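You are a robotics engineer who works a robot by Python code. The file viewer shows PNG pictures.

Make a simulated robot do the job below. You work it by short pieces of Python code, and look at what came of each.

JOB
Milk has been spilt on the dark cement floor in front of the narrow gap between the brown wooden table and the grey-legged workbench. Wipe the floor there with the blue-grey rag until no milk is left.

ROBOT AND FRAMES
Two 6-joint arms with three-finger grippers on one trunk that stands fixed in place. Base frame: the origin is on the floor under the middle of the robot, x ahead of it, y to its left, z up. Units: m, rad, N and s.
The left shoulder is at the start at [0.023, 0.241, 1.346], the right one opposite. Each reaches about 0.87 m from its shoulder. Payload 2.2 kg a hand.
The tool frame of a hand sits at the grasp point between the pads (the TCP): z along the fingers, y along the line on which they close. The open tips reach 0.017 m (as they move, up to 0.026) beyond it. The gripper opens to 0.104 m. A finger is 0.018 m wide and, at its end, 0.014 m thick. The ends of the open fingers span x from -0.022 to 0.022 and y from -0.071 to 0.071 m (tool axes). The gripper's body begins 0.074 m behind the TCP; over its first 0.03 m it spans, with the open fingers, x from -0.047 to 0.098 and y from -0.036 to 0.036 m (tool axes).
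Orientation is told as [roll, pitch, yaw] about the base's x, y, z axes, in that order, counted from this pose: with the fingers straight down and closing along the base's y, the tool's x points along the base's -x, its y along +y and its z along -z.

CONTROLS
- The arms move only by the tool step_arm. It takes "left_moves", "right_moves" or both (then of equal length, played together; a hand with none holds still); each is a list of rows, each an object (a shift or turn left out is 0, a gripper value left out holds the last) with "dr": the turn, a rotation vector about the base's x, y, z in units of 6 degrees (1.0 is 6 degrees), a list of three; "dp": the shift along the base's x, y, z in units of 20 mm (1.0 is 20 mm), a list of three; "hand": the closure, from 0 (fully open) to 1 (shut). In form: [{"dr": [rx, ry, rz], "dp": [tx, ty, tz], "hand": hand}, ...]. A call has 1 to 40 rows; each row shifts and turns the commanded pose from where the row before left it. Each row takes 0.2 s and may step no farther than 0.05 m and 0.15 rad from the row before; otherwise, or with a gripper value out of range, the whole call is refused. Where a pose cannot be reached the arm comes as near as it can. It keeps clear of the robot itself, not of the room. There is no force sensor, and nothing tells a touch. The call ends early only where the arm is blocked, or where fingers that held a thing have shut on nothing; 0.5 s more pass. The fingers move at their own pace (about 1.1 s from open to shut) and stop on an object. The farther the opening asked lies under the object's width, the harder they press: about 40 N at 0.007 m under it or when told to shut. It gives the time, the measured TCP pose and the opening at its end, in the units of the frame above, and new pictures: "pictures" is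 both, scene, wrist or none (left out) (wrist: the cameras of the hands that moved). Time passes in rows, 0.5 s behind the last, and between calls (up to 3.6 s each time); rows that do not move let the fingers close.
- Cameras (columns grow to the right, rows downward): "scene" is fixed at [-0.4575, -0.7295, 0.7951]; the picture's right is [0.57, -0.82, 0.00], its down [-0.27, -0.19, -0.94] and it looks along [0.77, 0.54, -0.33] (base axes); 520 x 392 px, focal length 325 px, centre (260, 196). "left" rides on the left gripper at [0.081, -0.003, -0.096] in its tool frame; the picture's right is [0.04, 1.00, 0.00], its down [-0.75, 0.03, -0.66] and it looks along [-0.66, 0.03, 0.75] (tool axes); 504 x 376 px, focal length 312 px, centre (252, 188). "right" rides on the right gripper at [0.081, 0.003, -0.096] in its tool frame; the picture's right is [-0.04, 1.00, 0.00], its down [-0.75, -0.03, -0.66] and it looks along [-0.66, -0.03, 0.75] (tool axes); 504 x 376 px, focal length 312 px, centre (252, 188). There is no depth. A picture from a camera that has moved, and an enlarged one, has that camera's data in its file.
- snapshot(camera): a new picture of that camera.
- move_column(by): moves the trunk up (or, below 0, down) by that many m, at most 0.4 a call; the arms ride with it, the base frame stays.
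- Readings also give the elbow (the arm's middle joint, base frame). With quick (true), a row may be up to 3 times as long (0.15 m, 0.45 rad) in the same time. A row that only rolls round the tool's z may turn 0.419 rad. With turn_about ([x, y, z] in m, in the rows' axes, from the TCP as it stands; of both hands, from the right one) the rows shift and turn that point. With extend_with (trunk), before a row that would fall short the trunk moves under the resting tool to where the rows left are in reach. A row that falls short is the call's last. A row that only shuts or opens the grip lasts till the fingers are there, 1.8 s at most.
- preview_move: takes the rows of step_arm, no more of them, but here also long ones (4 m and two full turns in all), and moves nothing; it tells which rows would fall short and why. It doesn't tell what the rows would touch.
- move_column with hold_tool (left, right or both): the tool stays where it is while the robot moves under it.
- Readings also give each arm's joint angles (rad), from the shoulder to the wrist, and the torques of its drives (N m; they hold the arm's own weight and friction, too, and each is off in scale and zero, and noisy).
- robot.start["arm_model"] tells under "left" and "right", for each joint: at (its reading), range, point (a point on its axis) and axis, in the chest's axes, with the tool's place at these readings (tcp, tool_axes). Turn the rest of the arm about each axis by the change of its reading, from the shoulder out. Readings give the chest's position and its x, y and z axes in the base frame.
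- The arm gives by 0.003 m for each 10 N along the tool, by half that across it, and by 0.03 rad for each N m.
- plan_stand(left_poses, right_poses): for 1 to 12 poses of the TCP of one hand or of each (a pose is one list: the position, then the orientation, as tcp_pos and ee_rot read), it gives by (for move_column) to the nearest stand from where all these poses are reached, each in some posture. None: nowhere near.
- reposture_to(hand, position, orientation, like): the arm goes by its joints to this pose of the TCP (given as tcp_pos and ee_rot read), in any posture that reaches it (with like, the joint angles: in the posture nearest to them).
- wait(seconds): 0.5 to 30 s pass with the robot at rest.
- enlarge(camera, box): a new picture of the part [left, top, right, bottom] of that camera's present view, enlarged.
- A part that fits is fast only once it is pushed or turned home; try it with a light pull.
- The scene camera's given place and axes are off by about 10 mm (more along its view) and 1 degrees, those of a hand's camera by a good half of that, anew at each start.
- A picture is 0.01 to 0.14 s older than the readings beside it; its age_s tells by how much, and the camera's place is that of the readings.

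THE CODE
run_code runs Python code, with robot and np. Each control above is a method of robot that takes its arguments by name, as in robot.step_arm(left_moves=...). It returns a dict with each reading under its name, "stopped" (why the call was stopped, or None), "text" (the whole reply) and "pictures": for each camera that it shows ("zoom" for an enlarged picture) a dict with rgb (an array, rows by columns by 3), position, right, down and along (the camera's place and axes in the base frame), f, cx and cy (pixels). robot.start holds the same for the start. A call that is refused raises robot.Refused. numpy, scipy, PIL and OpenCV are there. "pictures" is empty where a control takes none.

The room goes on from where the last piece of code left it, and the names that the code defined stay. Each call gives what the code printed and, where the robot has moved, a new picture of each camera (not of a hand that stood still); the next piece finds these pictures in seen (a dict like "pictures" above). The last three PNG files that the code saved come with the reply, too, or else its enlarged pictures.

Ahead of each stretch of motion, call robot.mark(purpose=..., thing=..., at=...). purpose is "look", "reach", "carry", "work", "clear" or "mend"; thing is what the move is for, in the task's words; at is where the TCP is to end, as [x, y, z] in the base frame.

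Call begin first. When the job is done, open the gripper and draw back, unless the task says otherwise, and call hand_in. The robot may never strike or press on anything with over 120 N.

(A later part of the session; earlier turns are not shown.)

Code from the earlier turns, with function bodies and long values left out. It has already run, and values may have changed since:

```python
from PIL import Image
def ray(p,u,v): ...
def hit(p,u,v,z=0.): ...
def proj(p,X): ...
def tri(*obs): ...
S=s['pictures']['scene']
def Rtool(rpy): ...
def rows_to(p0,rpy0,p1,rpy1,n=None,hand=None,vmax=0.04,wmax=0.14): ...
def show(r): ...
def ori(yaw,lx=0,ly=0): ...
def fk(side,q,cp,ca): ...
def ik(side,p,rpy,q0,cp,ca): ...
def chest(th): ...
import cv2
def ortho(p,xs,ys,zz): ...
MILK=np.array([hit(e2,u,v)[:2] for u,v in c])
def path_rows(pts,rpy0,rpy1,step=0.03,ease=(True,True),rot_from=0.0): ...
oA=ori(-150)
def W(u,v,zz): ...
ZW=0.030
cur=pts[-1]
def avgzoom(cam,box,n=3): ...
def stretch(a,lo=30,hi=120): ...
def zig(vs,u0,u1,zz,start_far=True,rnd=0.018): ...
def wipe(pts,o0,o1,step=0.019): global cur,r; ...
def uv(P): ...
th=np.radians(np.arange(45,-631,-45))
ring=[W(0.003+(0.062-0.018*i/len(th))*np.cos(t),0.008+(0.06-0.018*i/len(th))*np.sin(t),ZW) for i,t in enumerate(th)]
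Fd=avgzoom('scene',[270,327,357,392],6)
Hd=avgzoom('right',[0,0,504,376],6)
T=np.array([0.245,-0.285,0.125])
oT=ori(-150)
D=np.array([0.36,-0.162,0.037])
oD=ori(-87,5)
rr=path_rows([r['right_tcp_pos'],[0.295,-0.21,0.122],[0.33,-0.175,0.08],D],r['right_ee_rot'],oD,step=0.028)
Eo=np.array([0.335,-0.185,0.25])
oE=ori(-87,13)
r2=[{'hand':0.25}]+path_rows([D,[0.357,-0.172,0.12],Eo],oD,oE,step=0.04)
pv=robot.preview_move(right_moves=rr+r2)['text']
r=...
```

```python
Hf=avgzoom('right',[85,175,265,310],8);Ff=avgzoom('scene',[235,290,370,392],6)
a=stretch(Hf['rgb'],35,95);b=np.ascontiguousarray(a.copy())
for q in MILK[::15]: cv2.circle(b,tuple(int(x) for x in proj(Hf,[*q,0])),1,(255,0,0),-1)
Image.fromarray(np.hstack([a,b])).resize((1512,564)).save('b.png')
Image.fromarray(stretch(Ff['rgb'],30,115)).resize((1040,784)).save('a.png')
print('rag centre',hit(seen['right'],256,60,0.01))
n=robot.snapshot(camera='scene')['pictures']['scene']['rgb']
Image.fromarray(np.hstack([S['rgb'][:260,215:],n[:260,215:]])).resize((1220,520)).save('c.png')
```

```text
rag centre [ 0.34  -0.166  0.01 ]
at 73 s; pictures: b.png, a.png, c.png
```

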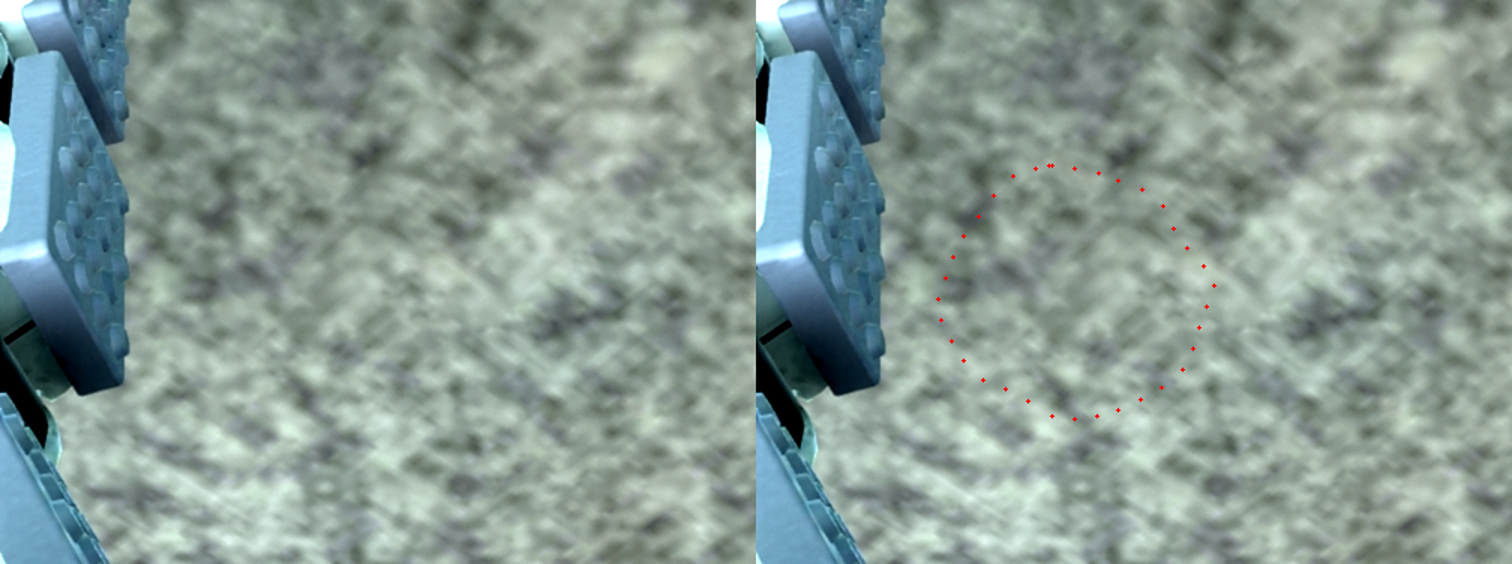

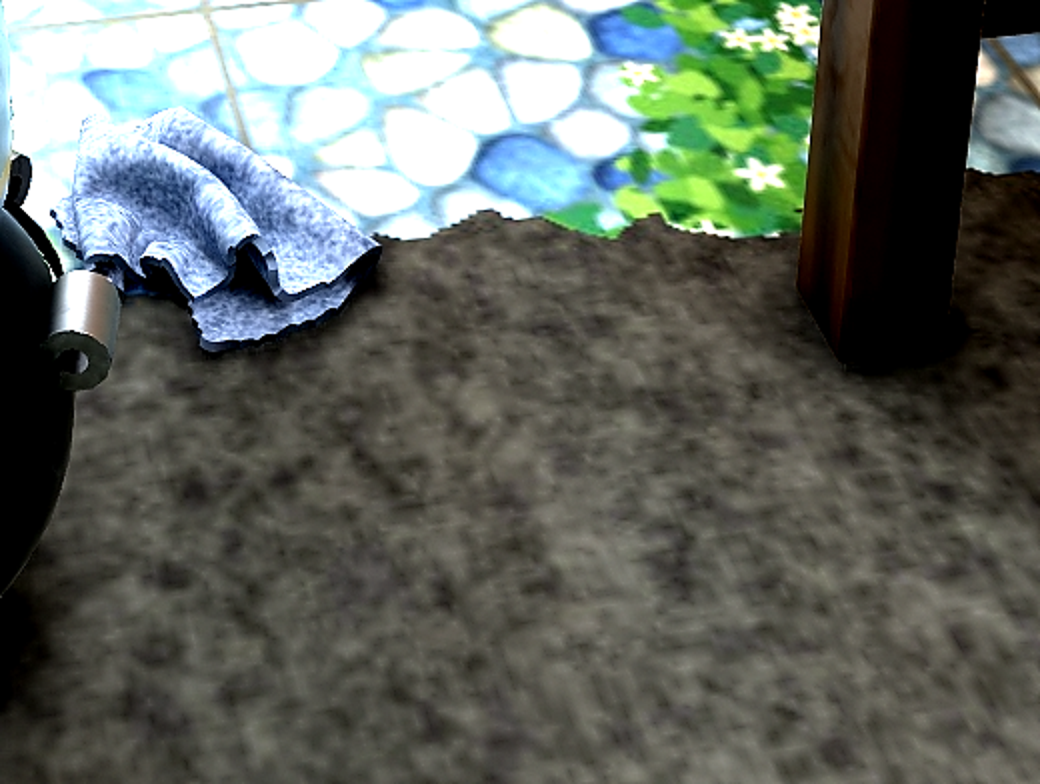

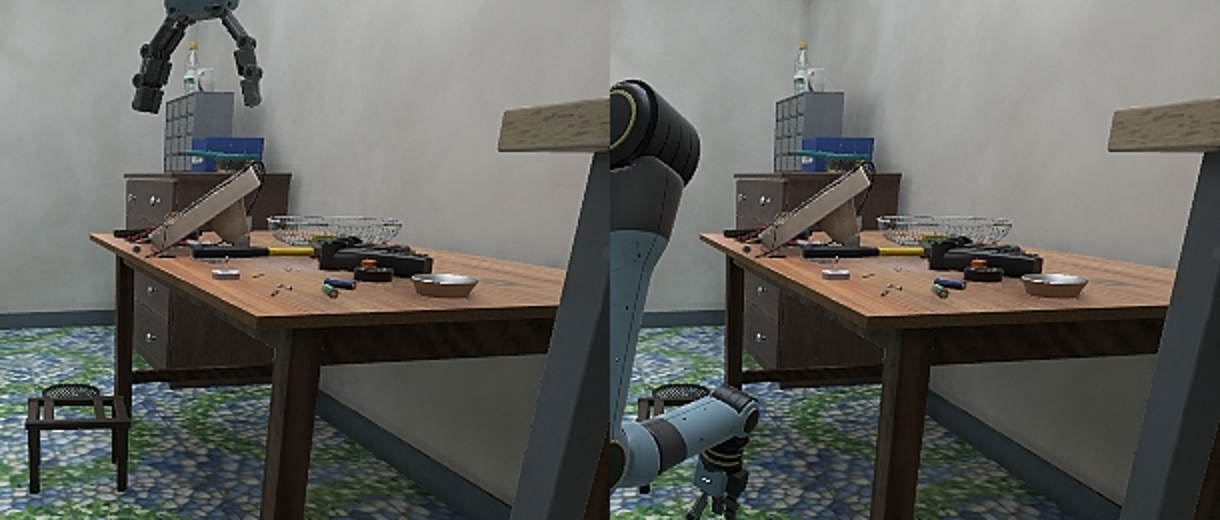

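Request:
hand_in()

```text
Handed in.
```

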